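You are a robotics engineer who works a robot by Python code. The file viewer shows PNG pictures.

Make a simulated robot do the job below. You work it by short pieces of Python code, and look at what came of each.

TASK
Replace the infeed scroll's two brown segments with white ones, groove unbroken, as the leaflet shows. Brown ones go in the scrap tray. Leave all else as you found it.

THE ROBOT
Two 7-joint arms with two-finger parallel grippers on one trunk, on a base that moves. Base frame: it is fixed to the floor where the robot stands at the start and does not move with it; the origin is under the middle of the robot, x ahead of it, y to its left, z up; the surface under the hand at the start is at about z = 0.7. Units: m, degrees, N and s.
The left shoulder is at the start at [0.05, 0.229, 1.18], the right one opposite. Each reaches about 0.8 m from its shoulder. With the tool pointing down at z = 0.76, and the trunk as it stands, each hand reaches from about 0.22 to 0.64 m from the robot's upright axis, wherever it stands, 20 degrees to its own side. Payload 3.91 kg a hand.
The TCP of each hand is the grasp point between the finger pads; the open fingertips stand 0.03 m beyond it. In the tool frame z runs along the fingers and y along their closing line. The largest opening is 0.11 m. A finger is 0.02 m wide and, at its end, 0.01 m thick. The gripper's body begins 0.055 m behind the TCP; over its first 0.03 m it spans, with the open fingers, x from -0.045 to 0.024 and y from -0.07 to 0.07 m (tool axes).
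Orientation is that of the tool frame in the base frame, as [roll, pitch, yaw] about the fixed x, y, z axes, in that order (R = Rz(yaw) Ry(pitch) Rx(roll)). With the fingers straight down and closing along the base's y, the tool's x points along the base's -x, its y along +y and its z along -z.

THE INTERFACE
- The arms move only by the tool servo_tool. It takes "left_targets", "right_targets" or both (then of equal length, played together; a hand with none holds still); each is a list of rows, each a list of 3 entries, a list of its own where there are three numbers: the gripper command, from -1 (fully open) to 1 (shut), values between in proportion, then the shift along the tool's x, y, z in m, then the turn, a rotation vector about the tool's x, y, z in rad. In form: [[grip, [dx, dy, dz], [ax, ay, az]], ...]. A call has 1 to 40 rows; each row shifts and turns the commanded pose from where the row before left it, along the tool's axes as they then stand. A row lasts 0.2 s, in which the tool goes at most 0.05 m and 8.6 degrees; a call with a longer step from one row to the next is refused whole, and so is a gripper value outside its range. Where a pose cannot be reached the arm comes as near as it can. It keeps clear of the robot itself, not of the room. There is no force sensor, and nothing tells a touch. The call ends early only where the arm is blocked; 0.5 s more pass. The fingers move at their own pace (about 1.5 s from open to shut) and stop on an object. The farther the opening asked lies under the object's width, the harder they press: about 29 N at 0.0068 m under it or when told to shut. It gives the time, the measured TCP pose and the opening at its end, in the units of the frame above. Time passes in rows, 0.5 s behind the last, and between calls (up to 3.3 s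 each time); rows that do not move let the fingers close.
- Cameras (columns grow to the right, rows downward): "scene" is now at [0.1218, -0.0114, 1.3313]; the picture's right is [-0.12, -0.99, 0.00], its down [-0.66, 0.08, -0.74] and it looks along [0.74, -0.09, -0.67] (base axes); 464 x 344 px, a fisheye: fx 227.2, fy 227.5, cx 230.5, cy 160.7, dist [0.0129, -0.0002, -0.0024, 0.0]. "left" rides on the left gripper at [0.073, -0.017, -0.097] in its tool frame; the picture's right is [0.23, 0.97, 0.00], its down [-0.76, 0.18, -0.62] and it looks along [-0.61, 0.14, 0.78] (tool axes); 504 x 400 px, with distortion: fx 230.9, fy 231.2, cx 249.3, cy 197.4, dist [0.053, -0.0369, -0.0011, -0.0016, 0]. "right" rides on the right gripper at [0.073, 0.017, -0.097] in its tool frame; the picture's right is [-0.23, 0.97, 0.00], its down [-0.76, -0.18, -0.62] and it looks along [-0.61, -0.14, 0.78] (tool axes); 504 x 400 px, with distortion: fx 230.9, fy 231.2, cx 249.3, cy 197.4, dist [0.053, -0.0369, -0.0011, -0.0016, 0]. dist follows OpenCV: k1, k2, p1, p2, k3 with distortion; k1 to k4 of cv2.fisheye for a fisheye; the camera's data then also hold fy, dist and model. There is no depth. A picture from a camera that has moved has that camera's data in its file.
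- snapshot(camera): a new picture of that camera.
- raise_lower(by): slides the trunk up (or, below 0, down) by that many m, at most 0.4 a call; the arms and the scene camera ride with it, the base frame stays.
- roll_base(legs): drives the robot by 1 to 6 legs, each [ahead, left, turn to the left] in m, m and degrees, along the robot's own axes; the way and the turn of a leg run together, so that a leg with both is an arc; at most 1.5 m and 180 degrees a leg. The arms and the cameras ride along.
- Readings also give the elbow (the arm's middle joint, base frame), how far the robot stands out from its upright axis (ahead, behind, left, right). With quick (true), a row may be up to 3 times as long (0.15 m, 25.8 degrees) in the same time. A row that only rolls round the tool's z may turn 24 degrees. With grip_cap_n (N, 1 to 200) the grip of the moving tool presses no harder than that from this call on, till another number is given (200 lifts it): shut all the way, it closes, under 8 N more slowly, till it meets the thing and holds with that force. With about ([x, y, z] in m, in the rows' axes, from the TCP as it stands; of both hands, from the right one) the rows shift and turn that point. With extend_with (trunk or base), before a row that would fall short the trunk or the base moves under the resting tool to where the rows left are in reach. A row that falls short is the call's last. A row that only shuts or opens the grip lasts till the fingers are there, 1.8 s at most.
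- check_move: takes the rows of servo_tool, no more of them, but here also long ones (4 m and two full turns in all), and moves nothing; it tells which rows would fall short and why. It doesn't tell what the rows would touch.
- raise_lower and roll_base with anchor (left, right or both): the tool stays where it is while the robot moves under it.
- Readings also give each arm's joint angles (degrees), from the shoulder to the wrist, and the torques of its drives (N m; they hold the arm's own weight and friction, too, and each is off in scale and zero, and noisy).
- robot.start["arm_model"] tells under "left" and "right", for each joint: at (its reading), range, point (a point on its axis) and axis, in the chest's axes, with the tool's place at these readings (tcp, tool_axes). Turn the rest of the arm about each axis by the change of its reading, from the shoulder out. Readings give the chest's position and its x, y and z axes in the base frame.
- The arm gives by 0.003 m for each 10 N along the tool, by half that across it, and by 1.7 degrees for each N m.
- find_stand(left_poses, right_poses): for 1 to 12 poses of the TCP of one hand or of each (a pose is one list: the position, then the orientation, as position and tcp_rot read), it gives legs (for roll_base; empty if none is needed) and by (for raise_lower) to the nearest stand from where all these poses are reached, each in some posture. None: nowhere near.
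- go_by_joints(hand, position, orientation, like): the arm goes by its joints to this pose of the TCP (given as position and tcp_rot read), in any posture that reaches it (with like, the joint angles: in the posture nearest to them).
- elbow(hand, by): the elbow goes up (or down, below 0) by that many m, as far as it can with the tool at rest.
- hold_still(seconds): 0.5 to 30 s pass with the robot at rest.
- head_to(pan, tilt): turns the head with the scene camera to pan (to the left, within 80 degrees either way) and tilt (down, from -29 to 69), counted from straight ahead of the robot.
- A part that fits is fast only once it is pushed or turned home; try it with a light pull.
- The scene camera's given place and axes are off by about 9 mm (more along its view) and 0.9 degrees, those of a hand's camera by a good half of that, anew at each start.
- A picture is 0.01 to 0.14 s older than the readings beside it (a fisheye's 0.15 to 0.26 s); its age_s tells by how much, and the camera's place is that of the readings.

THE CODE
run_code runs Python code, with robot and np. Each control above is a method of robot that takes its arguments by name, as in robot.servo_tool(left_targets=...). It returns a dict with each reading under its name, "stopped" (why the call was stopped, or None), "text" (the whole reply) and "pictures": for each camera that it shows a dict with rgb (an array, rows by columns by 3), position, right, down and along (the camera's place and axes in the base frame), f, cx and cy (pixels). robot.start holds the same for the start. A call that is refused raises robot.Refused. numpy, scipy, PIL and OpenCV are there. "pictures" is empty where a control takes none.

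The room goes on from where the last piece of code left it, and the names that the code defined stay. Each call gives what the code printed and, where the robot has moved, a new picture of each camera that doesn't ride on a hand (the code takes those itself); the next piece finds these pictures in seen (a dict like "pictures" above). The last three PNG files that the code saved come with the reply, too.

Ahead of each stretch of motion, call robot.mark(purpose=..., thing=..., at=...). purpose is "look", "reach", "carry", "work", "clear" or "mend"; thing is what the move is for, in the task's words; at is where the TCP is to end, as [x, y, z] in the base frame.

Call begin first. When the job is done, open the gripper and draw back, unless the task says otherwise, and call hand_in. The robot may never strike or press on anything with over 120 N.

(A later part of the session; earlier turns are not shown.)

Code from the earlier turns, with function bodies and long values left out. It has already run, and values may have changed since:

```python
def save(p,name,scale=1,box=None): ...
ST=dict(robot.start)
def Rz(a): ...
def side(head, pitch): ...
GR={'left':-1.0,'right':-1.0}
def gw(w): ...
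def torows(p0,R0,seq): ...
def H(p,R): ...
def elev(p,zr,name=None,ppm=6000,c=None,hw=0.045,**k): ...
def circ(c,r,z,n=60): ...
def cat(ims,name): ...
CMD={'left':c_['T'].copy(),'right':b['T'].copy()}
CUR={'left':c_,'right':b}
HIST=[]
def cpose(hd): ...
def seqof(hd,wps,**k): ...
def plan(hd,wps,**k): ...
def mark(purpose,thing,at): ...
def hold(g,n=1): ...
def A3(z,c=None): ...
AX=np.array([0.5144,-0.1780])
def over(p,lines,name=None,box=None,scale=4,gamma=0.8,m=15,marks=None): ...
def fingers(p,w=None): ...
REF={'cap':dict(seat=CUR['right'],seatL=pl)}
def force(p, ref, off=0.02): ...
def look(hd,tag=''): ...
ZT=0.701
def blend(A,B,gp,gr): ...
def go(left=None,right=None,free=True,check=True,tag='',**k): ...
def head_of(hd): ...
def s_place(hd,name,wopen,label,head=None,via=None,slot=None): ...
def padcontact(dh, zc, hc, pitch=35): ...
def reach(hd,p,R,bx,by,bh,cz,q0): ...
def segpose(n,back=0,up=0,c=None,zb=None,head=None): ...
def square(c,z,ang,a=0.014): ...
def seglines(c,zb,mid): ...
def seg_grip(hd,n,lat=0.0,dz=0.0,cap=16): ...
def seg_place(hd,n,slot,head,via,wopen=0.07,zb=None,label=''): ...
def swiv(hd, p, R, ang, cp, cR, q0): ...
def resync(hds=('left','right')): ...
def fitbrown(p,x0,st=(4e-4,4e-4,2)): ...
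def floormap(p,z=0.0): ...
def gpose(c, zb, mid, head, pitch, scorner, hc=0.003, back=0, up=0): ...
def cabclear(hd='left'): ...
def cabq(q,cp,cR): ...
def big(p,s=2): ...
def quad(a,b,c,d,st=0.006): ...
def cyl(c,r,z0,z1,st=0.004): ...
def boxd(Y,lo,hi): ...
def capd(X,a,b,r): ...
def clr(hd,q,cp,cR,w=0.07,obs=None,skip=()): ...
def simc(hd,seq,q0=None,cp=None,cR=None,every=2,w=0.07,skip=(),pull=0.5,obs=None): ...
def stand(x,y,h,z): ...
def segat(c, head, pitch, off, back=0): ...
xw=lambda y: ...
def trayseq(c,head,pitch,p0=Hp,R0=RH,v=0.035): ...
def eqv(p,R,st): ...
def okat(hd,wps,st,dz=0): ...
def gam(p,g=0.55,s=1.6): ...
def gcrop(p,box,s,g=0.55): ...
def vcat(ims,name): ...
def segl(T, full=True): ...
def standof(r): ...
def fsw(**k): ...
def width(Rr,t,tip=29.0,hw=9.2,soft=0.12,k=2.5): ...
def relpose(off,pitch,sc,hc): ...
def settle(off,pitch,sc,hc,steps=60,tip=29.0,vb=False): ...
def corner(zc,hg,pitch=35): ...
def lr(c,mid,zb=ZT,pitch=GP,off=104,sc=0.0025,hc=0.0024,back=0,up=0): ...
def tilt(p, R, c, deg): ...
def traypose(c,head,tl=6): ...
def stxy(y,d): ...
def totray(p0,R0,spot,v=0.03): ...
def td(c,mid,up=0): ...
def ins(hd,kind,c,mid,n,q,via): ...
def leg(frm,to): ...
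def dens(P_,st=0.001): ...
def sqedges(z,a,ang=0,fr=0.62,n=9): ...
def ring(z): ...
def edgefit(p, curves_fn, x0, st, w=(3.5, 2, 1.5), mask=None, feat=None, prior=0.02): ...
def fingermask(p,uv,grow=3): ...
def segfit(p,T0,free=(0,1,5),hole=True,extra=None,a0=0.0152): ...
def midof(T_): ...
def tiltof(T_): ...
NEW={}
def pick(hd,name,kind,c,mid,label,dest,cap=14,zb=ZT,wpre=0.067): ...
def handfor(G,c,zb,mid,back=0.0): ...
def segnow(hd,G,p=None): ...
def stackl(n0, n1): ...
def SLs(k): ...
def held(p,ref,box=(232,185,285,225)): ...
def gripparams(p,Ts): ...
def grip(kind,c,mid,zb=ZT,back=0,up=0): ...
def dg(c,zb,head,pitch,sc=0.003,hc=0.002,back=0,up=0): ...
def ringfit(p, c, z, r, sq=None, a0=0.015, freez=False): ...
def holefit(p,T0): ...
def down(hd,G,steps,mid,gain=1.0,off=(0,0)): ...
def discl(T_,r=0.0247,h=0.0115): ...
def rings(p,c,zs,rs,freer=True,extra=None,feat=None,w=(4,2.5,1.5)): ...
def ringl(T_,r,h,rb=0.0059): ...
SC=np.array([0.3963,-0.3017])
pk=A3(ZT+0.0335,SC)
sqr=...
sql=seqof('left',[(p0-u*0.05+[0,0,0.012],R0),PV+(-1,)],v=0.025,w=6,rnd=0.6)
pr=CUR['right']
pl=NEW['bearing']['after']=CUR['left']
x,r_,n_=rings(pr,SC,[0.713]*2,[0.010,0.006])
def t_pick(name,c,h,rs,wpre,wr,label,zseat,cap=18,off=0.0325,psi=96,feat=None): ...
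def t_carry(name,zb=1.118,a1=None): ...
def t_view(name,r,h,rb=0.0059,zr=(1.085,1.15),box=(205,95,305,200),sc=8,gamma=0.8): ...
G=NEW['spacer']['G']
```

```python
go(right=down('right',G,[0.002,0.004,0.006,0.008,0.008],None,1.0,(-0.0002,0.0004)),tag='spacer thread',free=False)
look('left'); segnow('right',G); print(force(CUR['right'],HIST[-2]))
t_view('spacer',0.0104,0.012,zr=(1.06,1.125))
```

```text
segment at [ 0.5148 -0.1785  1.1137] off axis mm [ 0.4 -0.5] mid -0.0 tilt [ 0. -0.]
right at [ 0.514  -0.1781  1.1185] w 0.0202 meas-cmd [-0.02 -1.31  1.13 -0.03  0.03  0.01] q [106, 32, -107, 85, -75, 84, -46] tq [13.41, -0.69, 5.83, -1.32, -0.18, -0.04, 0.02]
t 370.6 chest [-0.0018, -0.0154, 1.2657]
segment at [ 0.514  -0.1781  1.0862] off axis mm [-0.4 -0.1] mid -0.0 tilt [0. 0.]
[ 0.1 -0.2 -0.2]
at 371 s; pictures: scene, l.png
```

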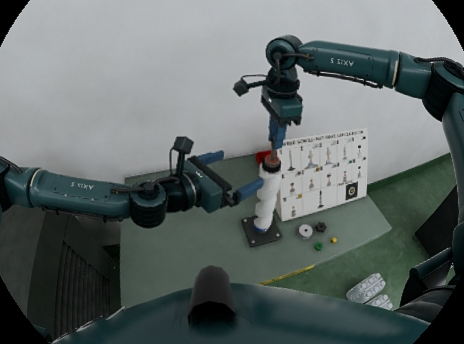

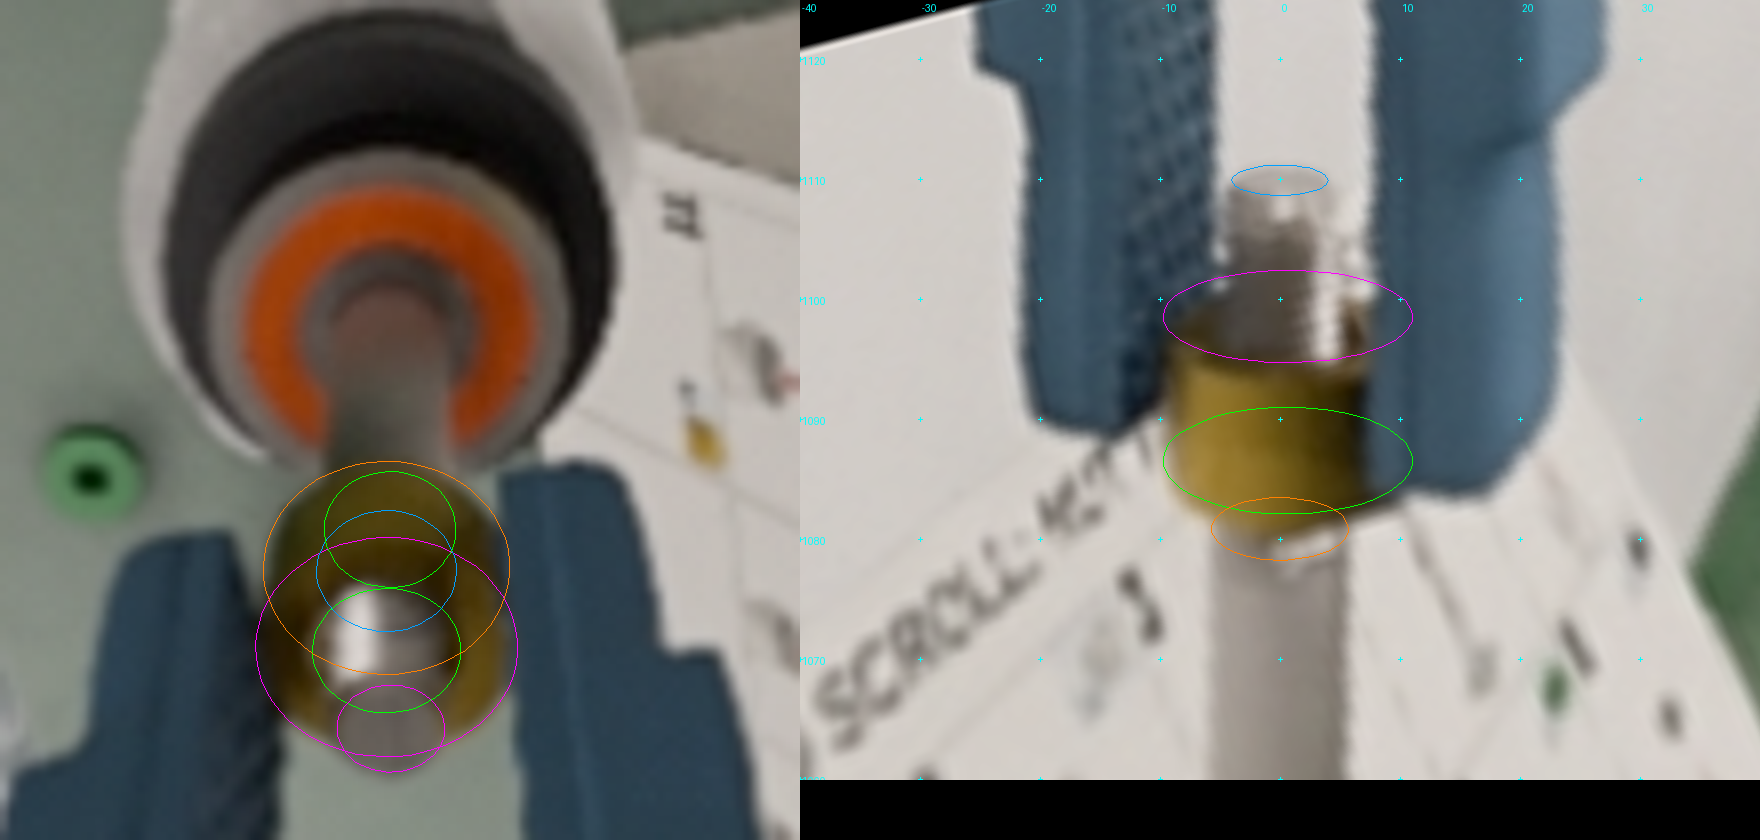

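```python
go(right=down('right',G,[0.003,0.003,0.003,0.005,0.01,0.012,0.007],None,0.5,(-0.0002,0.0003)),tag='spacer low',free=False)
look('left'); segnow('right',G); print(force(CUR['right'],HIST[-2]))
t_view('spacer',0.0104,0.012,zr=(1.015,1.08))
```

```text
segment at [ 0.514  -0.1781  1.0862] off axis mm [-0.4 -0.1] mid -0.0 tilt [0. 0.]
right at [ 0.5141 -0.1779  1.0755] w 0.0202 meas-cmd [ 0.42 -0.03  0.14 -0.01  0.01  0.04] q [102, 32, -108, 86, -78, 79, -45] tq [13.16, -0.77, 5.94, -0.96, -0.05, -0.26, 0.01]
t 372.4 chest [-0.0019, -0.0156, 1.2657]
segment at [ 0.5144 -0.1771  1.0426] off axis mm [-0.   0.9] mid -0.0 tilt [ 0. -0.]
[ 0.2  1.2 -0.7]
at 372 s; pictures: scene, l.png
```

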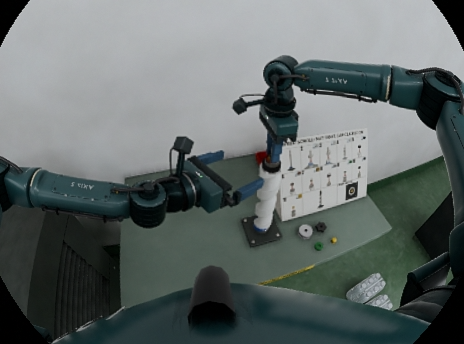

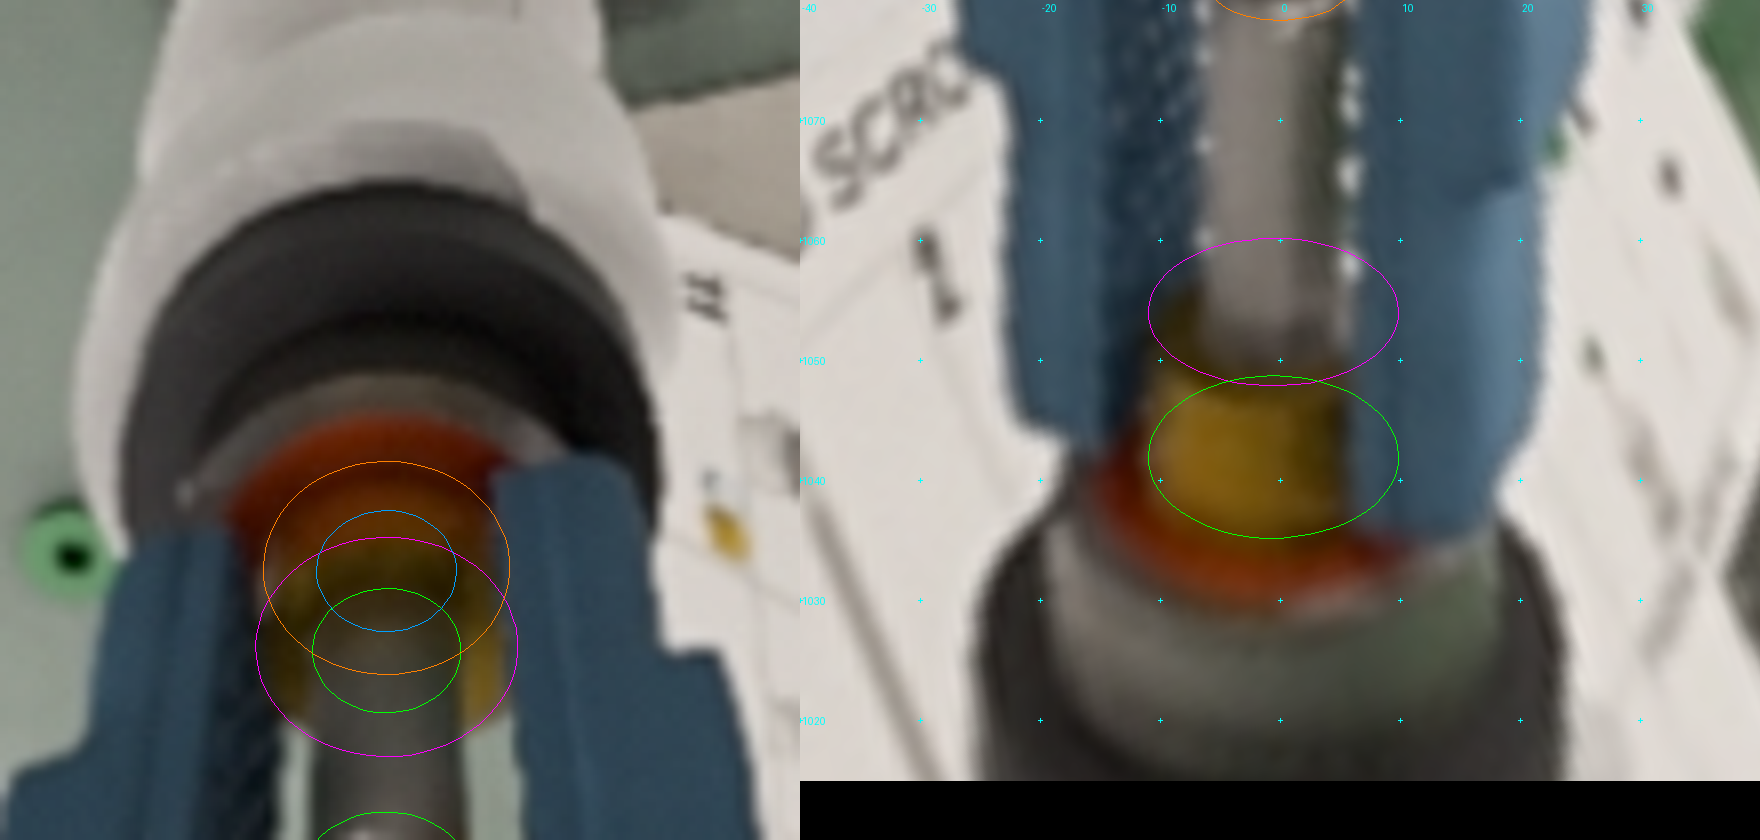

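```python
go(right=down('right',G,[0.0022],None,0.5,(-0.0002,0.0003))+hold(1.0)+hold(gw(0.038)),tag='spacer seat',free=False)
NEW['spacer']['seat']=CUR['right']; NEW['spacer']['seatL']=look('left')
print(REF['spacer'].keys(), REF['pulley'].keys(), REF['washer'].keys(), list(REF.keys()))
cat([elev(NEW['spacer']['seatL'],(1.015,1.08),None,ppm=10000,gamma=0.8,hw=0.04),elev(REF['spacer']['seatL'] if 'seatL' in REF['spacer'] else REF['spacer']['hoverL'],(1.015,1.08),None,ppm=10000,gamma=0.8,hw=0.04)],'l.png')
```

```text
segment at [ 0.5144 -0.1771  1.0426] off axis mm [-0.   0.9] mid -0.0 tilt [ 0. -0.]
right at [ 0.514  -0.1781  1.0733] w 0.0382 meas-cmd [ 0.12  0.27  1.09 -0.12 -0.02  0.09] q [102, 32, -108, 86, -79, 79, -45] tq [13.31, -0.54, 5.99, -1.42, -0.08, -0.04, -0.04]
t 373.2 chest [-0.0019, -0.0155, 1.2656]
dict_keys(['hover', 'hoverL', 'seat', 'seatL', 'off', 'up', 'upL', 'low', 'free']) dict_keys(['hover', 'hoverL', 'seat', 'seatL', 'off', 'up', 'upL', 'low', 'free']) dict_keys(['hover', 'hoverL', 'seat', 'seatL', 'up', 'upL', 'low', 'free']) ['cap', 'nut', 'washer', 'pulley', 'spacer', 'bearing', 'disc', 'W1', 'B1', 'W2', 'B2']
at 373 s; pictures: scene, l.png
```

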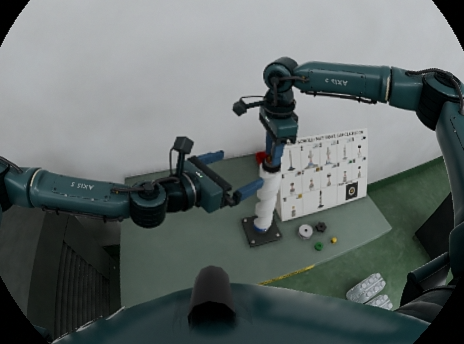

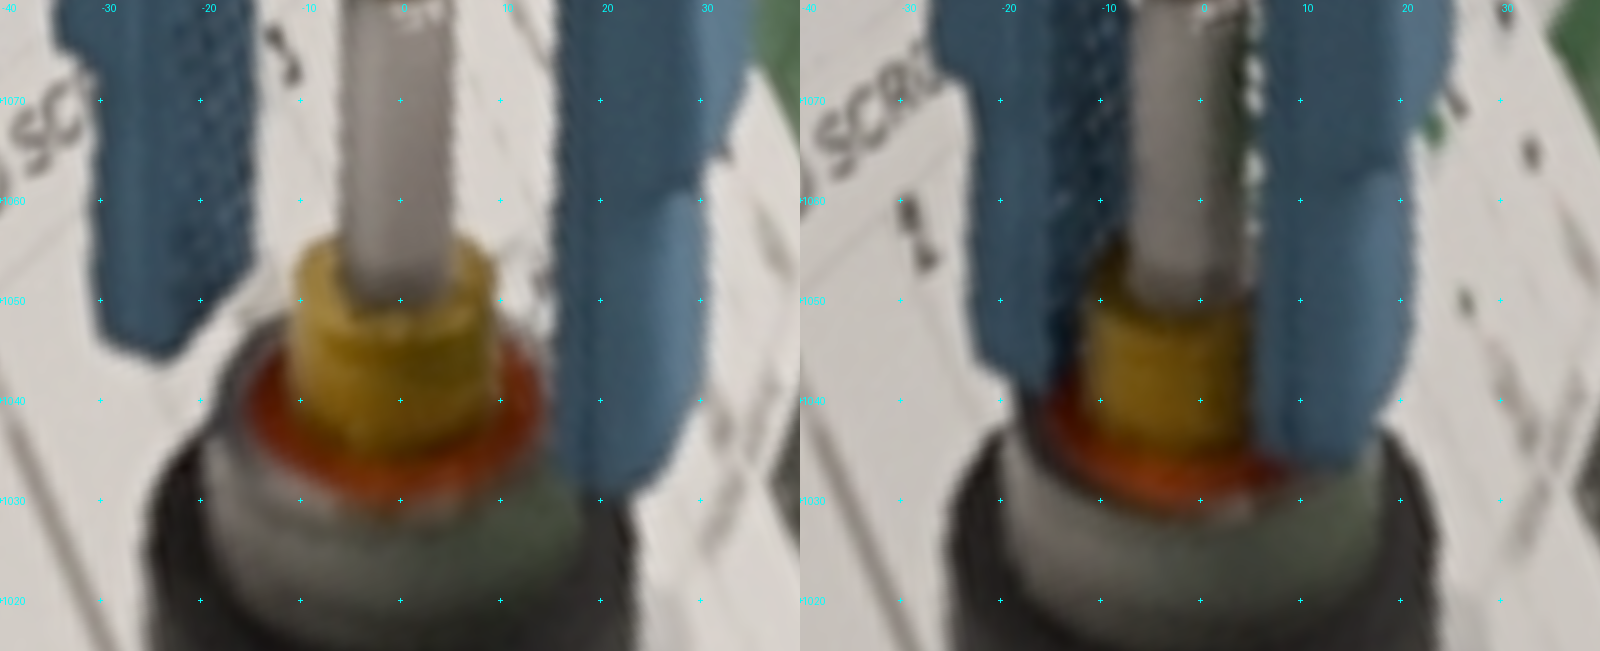

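```python
def t_next(name,c,zh,wpre,label,zg,psi=96,zc=1.15):
    p0,R0=cpose('right'); R=side(psi,90); mark('reach',label,A3(zg,c))
    wps=[(np.r_[p0[:2],max(p0[2]+0.02,zc-0.005)],R0,GR['right']),(np.array([0.49,-0.245,zc]),R0,gw(wpre)),(np.array([0.5*(0.47+c[0]),0.4*(-0.27)+0.6*c[1]-0.01,1.03]),R,gw(wpre)),(A3(zh+0.06,c),R,gw(wpre)),(A3(zh,c),R,gw(wpre))]
    sq=seqof('right',wps,v=0.04,w=8.4,rnd=0.7); simc('right',sq,every=0,w=wpre); print(len(sq))
    return torows(*cpose('right'),sq)
cP=(0.4678,-0.331)
rows=t_next('pulley',cP,0.761,0.066,'pulley',ZT+0.033)
go(right=rows,tag='pulley hover')
p=CUR['right']
x,r_,n_=rings(p,cP,[ZT+0.022],[0.025]); print(x,r_,n_)
cat([over(p,[circ(x[:2],x[2],ZT+0.022),circ(x[:2],0.006,ZT+0.022)],None,box=(185,70,325,215),scale=6,gamma=0.8),over(REF['pulley']['free'],[],None,box=(185,70,325,215),scale=6,gamma=0.8)],'l.png')
```

```text
14 [ 0.468 -0.331  0.761] [63, 40, -109, 66, -97, 50, -65] err 0.0 el [ 0.26 -0.43  1.15]
worst {'scroll': (0.029, 'cam', 12), 'shaft': (0.019, 'fing', 2), 'leaflet': (0.034, 'fing', 14), 'tray': (0.239, 'body', 14), 'cab': (0.578, 'cam', 0), 'wall': (0.338, 'body', 0), 'table': (0.115, 'body', 14)}
15
right at [ 0.4668 -0.3325  0.7611] w 0.0662 meas-cmd [-1.08 -1.64  0.14  0.04 -0.16 -0.09] q [69, 39, -119, 67, -90, 45, -64] tq [12.42, 1.94, 3.71, -0.29, -0.16, -0.15, 0.04]
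t 376.6 chest [-0.0012, -0.0148, 1.2622]
[ 0.4673 -0.3326  0.0249] 0.11 59
at 377 s; pictures: scene, l.png
```

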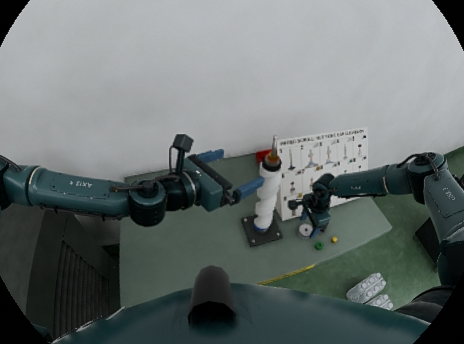

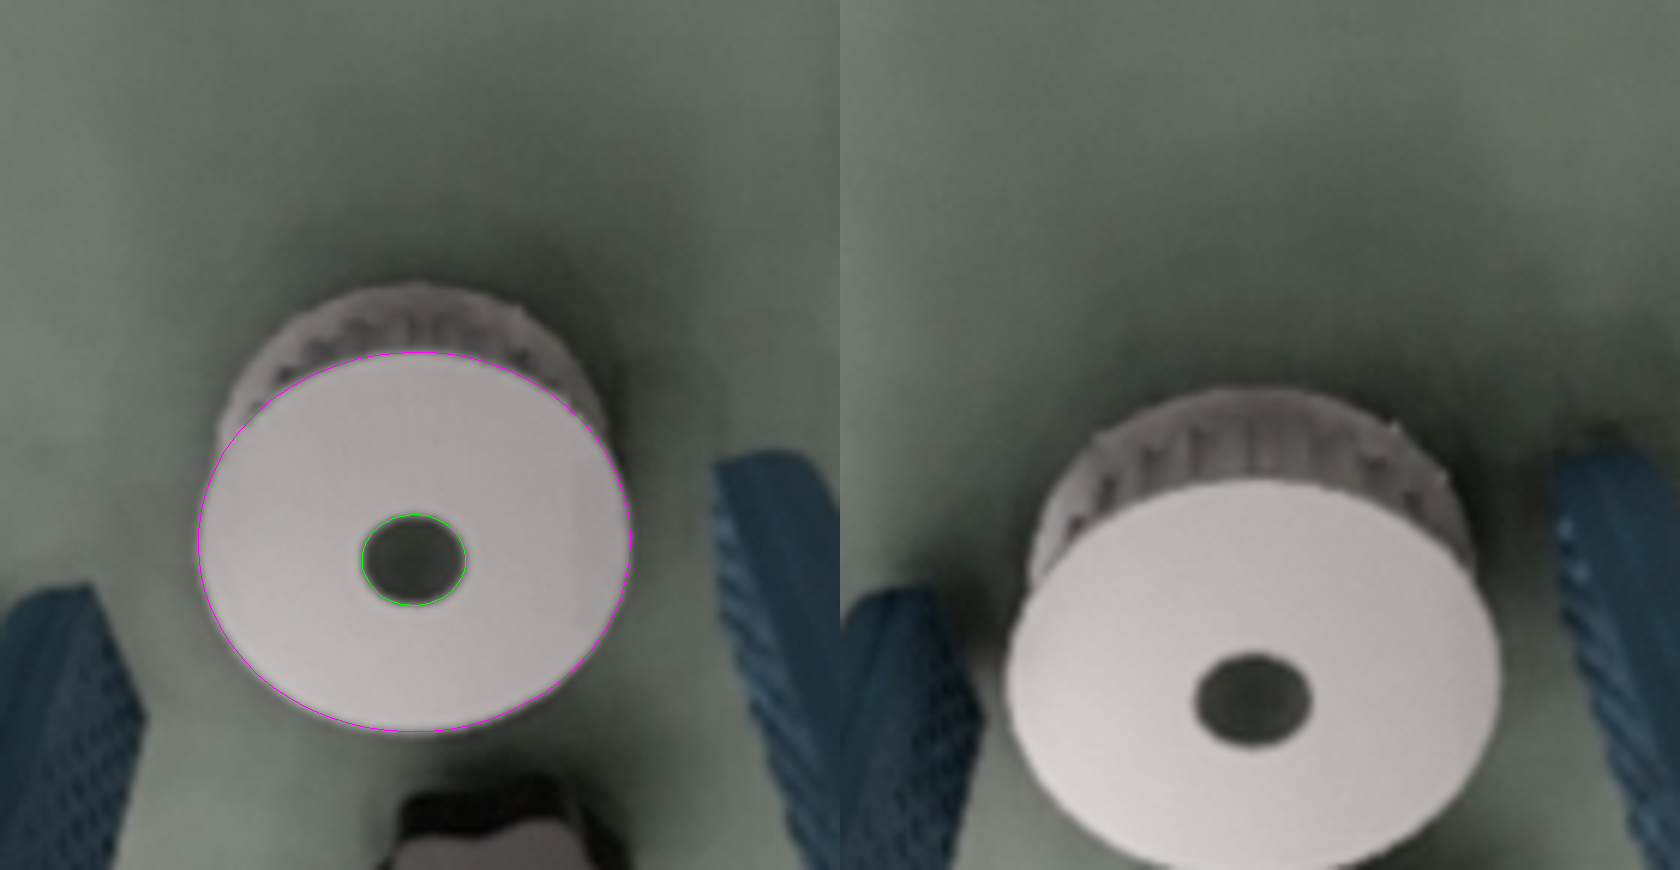

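```python
G=t_pick('pulley',x[:2],0.022,[0.025,0.006],0.066,(0.046,0.052),'pulley',1.052,cap=18,off=0.033)
p=CUR['right']; T_=p['T']@G
save(over(p,ringl(T_,0.025,0.022,0.006),None,box=(185,90,325,235),scale=6,gamma=0.8),'l.png')
```

```text
right at [ 0.4673 -0.3326  0.734 ] w 0.0495 meas-cmd [ 1.42  0.57  1.    0.09 -0.18  0.01] q [65, 36, -118, 60, -88, 43, -67] tq [11.88, 1.44, 3.66, -0.77, -0.04, -0.02, -0.06]
t 378.6 chest [-0.0012, -0.0148, 1.2621]
in grip [ 0.4689 -0.3321  0.0249  0.0059] 0.1 100
in hand [-0.1  0.  34. ]
Traceback (most recent call last):
  File "code198", line 3, in <module>
    save(over(p,ringl(T_,0.025,0.022,0.006),None,box=(185,90,325,235),scale=6,gamma=0.8),'l.png')
    ~~~~^^^^^^^^^^^^^^^^^^^^^^^^^^^^^^^^^^^^^^^^^^^^^^^^^^^^^^^^^^^^^^^^^^^^^^^^^^^^^^^^^^^^^^^^^
  File "code1", line 7, in save
    im=Image.fromarray(p['rgb'])
                       ~^^^^^^^
TypeError: 'Image' object is not subscriptable
at 379 s; pictures: scene
```

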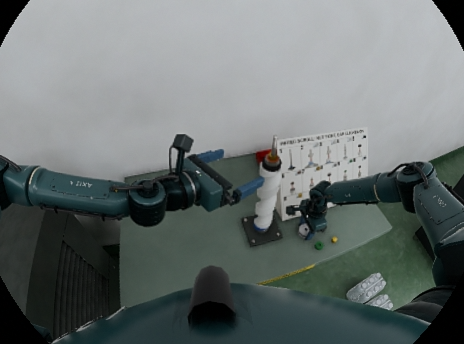

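```python
T_=t_carry('pulley',zb=1.118)
t_view('pulley',0.025,0.022,box=(185,90,325,235),sc=6)
p=CUR['right']; x,r_,n_=rings(p,T_[:2,3],[ (p['T']@G)[2,3]+0.022]*2,[0.025,0.006]); print(x,r_,n_,(p['T']@G)[:3,3])
```

```text
14 [ 0.514 -0.178  1.152] [106, 32, -99, 84, -77, 91, -46] err 0.0 el [ 0.31 -0.4   1.33]
worst {'scroll': (0.029, 'cam', 2), 'shaft': (0.021, 'fing', 13), 'leaflet': (0.036, 'fing', 0), 'tray': (0.238, 'body', 0), 'cab': (0.601, 'cam', 14), 'wall': (0.343, 'body', 14), 'table': (0.107, 'body', 0)}
right at [ 0.5147 -0.1781  1.1528] w 0.0494 meas-cmd [ 0.5  -0.14  0.82  0.03 -0.05 -0.05] q [110, 31, -106, 84, -73, 87, -47] tq [13.31, -0.93, 6.36, -1.67, -0.13, -0.14, 0.02]
t 382.1 chest [-0.0017, -0.0148, 1.2655]
segment at [ 0.5149 -0.1781  1.1188] off axis mm [ 0.5 -0.1] mid -0.0 tilt [-0. -0.]
[ 0.5149 -0.1781  0.0247  0.0059] 0.1 100 [ 0.5149 -0.1781  1.1188]
at 382 s; pictures: scene, l.png
```

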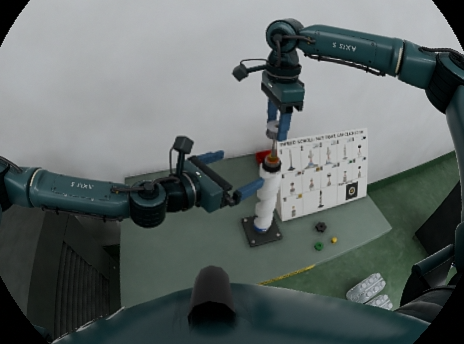

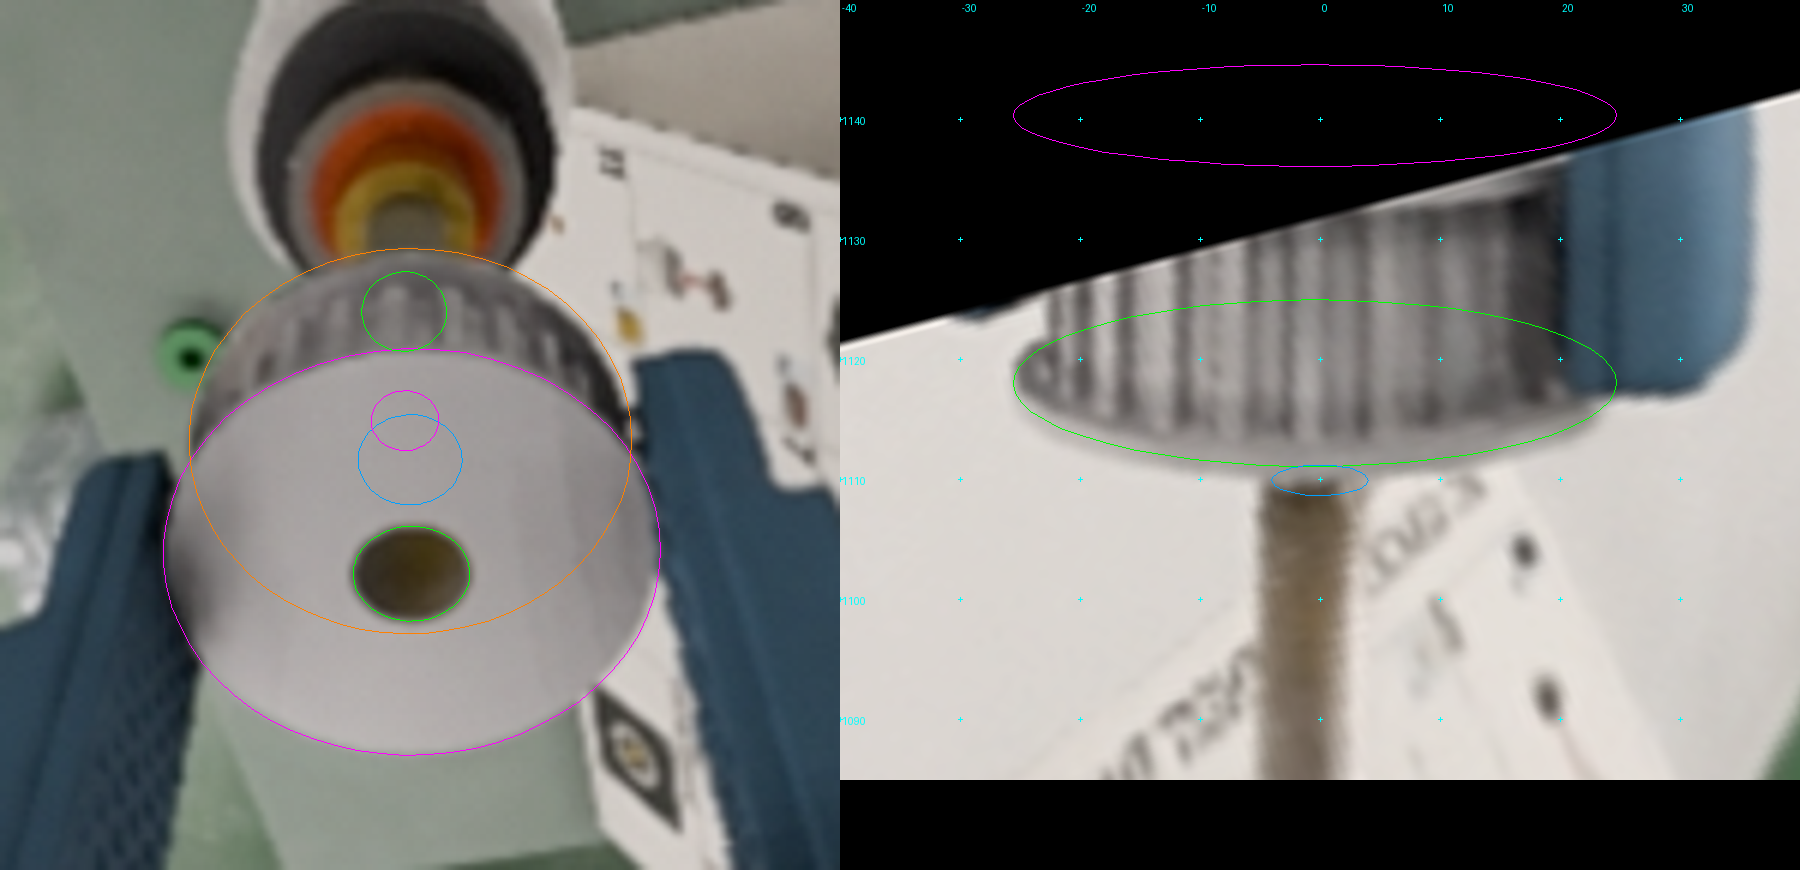

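```python
go(right=down('right',G,[0.004,0.004,0.004,0.006,0.008,0.007],None,1.0,(-0.0001,0.0004)),tag='pulley thread',free=False)
look('left'); segnow('right',G); print(force(CUR['right'],HIST[-2]))
t_view('pulley',0.025,0.022,box=(185,90,325,235),sc=6,zr=(1.055,1.12))
```

```text
segment at [ 0.5149 -0.1781  1.1188] off axis mm [ 0.5 -0.1] mid -0.0 tilt [-0. -0.]
right at [ 0.5141 -0.1776  1.1198] w 0.0494 meas-cmd [ 1.74  1.26  1.1  -0.07  0.09  0.01] q [107, 31, -107, 85, -75, 84, -46] tq [13.44, -1.74, 6.3, -2.1, -0.09, -0.47, 0.0]
t 383.7 chest [-0.0018, -0.0149, 1.2655]
segment at [ 0.5153 -0.1769  1.0864] off axis mm [0.9 1.1] mid -0.0 tilt [0. 0.]
[ 0.9  1.3 -0.2]
at 384 s; pictures: scene, l.png
```

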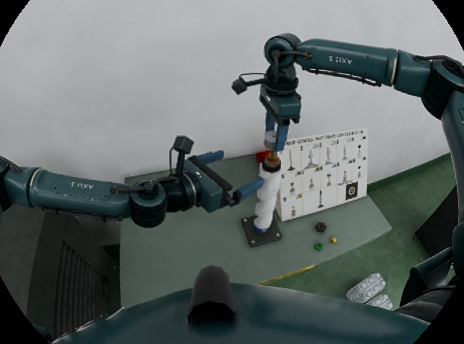

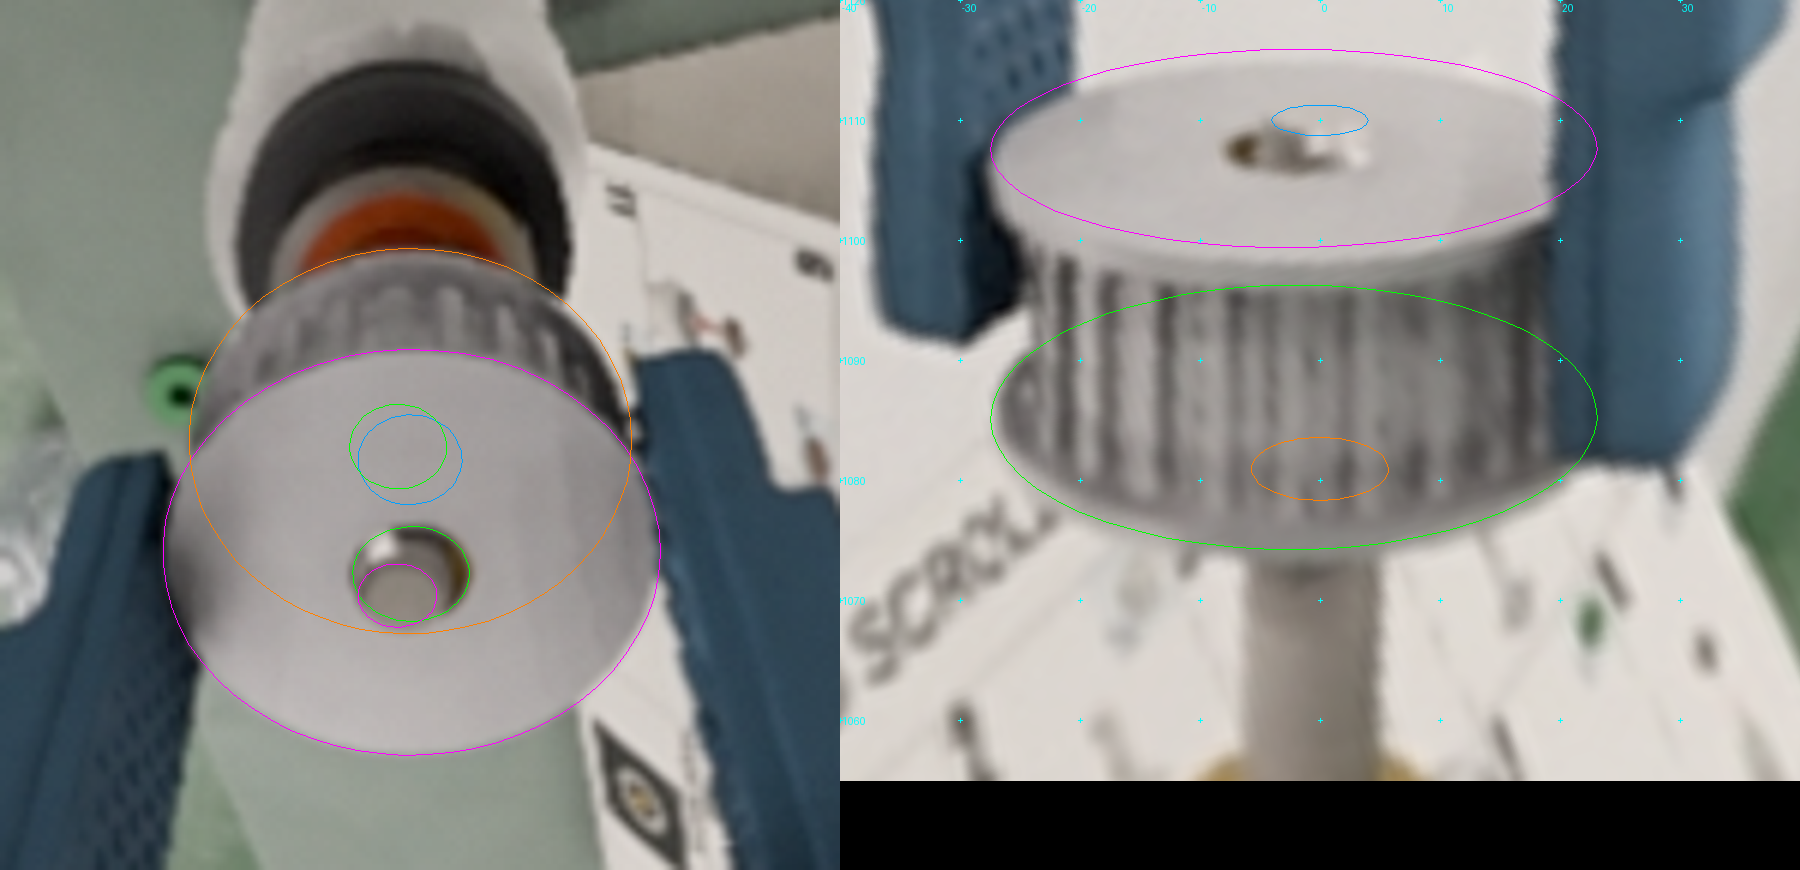

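```python
go(right=down('right',G,[0.002,0.003,0.003,0.005,0.009,0.009],None,1.0,(-0.0002,0.0002)),tag='pulley low',free=False)
look('left'); segnow('right',G); print(force(CUR['right'],HIST[-3]))
t_view('pulley',0.025,0.022,box=(185,90,325,235),sc=6,zr=(1.03,1.10))
```

```text
segment at [ 0.5153 -0.1769  1.0864] off axis mm [0.9 1.1] mid -0.0 tilt [0. 0.]
right at [ 0.513  -0.1785  1.0888] w 0.0494 meas-cmd [ 1.05  1.62  0.14 -0.1   0.05 -0.03] q [104, 32, -108, 86, -78, 80, -45] tq [13.45, -2.11, 6.52, -1.26, 0.02, -0.5, -0.03]
t 385.2 chest [-0.0017, -0.015, 1.2654]
segment at [ 0.5138 -0.1776  1.0548] off axis mm [-0.6  0.4] mid -0.0 tilt [0. 0.]
[ 0.5  1.8 -0.4]
at 385 s; pictures: scene, l.png
```

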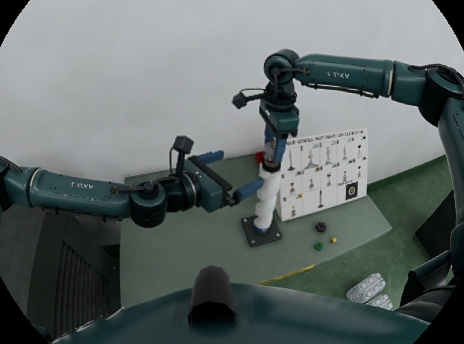

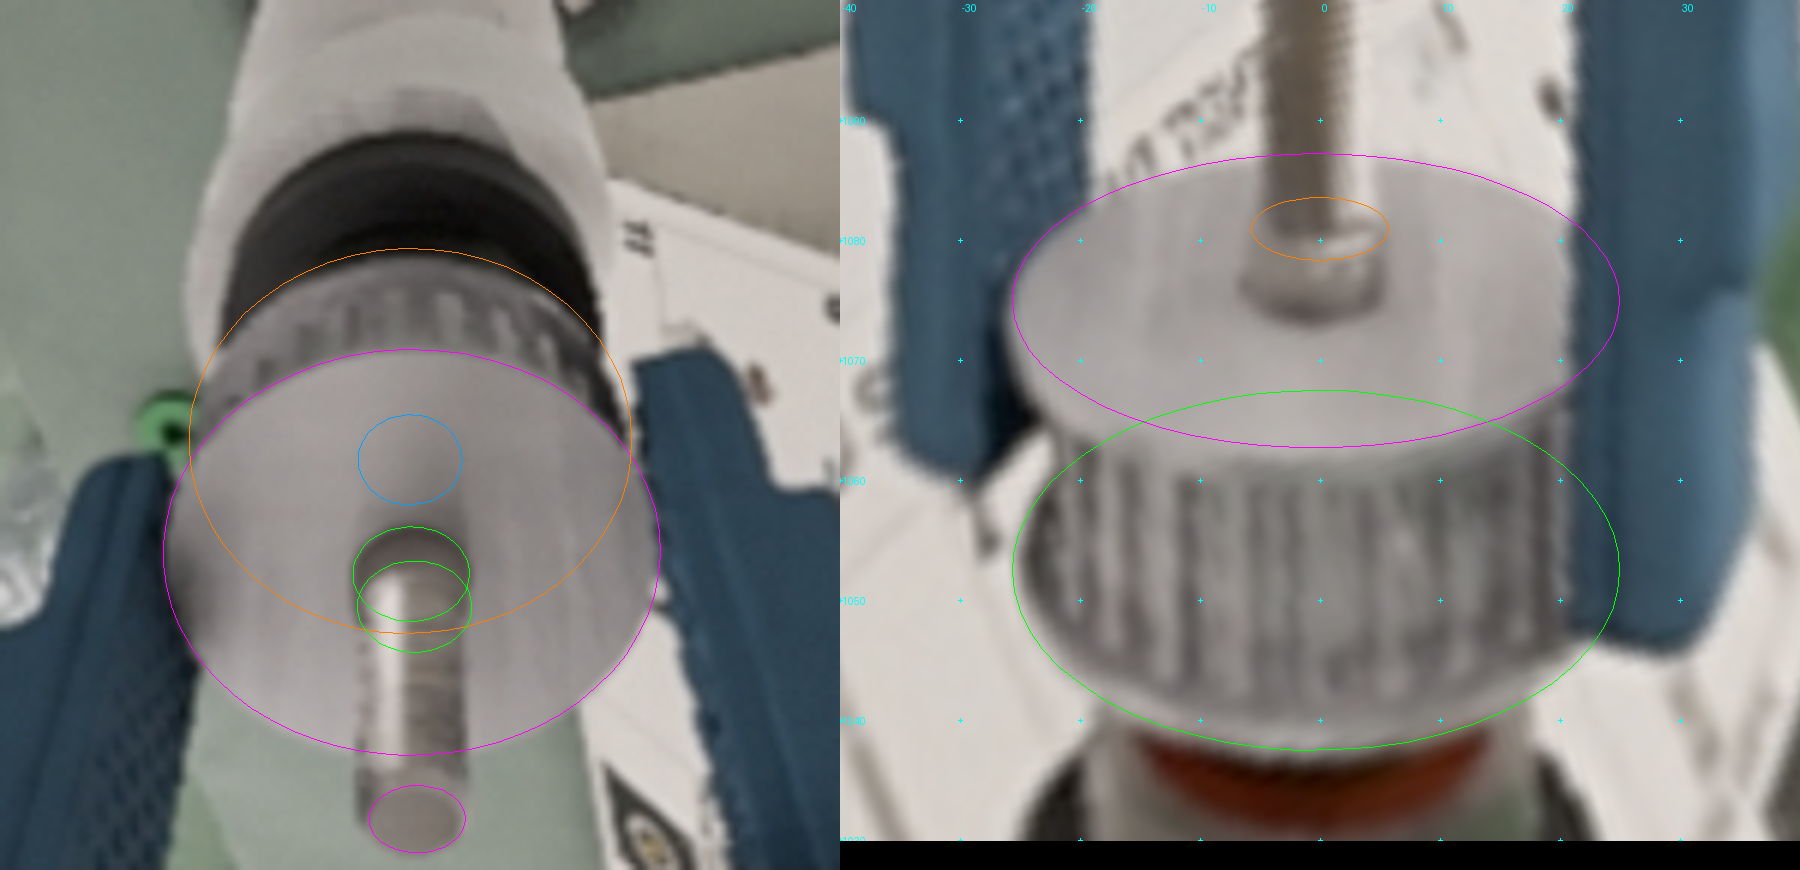

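```python
go(right=down('right',G,[0.0026],None,0.5,(-0.0002,0.0003))+hold(1.0)+hold(gw(0.062)),tag='pulley seat',free=False)
NEW['pulley']['seat']=CUR['right']; NEW['pulley']['seatL']=look('left')
cat([elev(NEW['pulley']['seatL'],(1.03,1.115),None,ppm=10000,gamma=0.8,hw=0.04),elev(REF['pulley']['hoverL'],(1.03,1.115),None,ppm=10000,gamma=0.8,hw=0.04)],'l.png')
```

```text
segment at [ 0.5138 -0.1776  1.0548] off axis mm [-0.6  0.4] mid -0.0 tilt [0. 0.]
right at [ 0.5132 -0.1786  1.0862] w 0.0622 meas-cmd [ 1.1   2.79  0.31 -0.12 -0.04  0.01] q [104, 31, -108, 86, -78, 80, -45] tq [13.3, -0.92, 5.76, -1.51, -0.09, -0.06, -0.03]
t 386.1 chest [-0.0016, -0.0145, 1.2654]
at 386 s; pictures: scene, l.png
```

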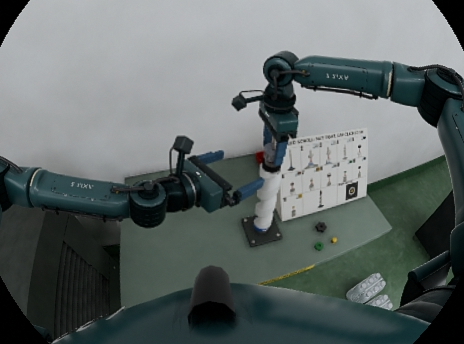

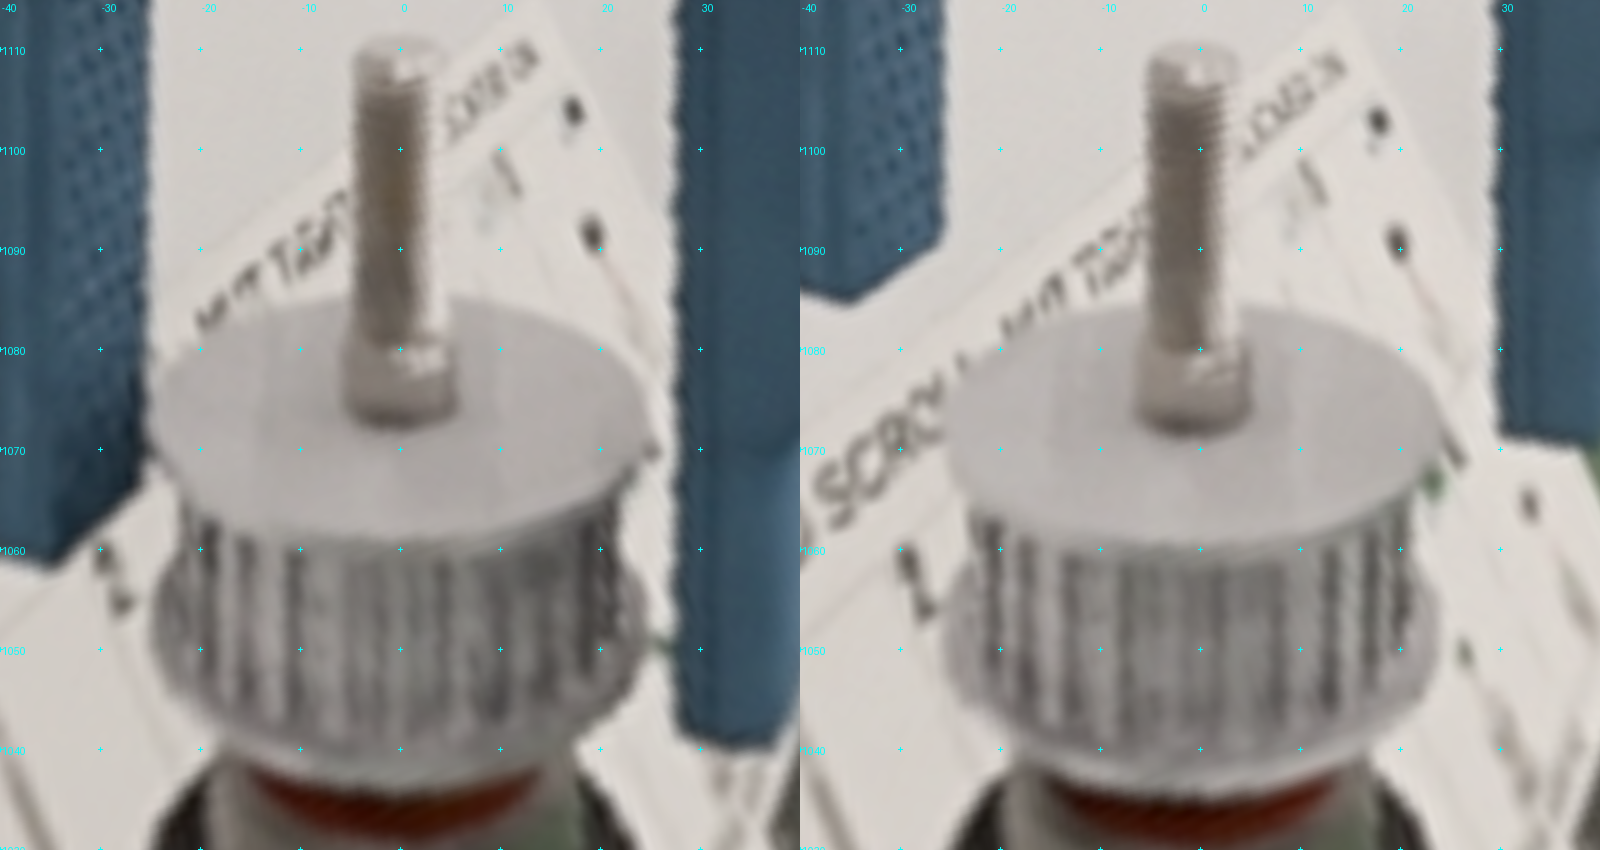

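```python
CMD['right']=blend(CMD['right'],CUR['right']['Tm'],0.8,0.3)
cW=(0.4023,-0.3653)
rows=t_next('washer',cW,0.751,0.046,'green washer',ZT+0.032)
go(right=rows,tag='washer hover')
p=CUR['right']
x,r_,n_=rings(p,cW,[ZT+0.009],[0.0135]); print(x,r_,n_)
cat([over(p,[circ(x[:2],x[2],ZT+0.009),circ(x[:2],0.0145,ZT),circ(x[:2],0.006,ZT+0.009)],None,box=(205,85,305,195),scale=8,gamma=0.8),over(REF['washer']['free'],[],None,box=(205,85,305,195),scale=8,gamma=0.8)],'l.png')
cat([elev(REF['washer'][k],(1.065,1.125),None,ppm=10000,gamma=0.8,hw=0.03) for k in('hoverL','seatL','upL')],'t.png')
```

```text
15 [ 0.402 -0.365  0.751] [61, 50, -111, 79, -104, 45, -59] err 0.0 el [ 0.22 -0.47  1.16]
worst {'scroll': (0.092, 'cam', 12), 'shaft': (0.012, 'fing', 1), 'leaflet': (0.102, 'fing', 15), 'tray': (0.303, 'body', 15), 'cab': (0.581, 'cam', 0), 'wall': (0.338, 'body', 0), 'table': (0.105, 'body', 15)}
16
right at [ 0.4031 -0.3656  0.7518] w 0.0462 meas-cmd [ 1.05 -0.4   0.97  0.16 -0.12 -0.03] q [69, 48, -123, 79, -98, 39, -58] tq [10.07, 2.32, 3.52, 0.22, -0.18, -0.14, 0.01]
t 389.8 chest [-0.0017, -0.0146, 1.265]
[ 0.4032 -0.3652  0.0149] 0.07 48
at 390 s; pictures: scene, l.png, t.png
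```

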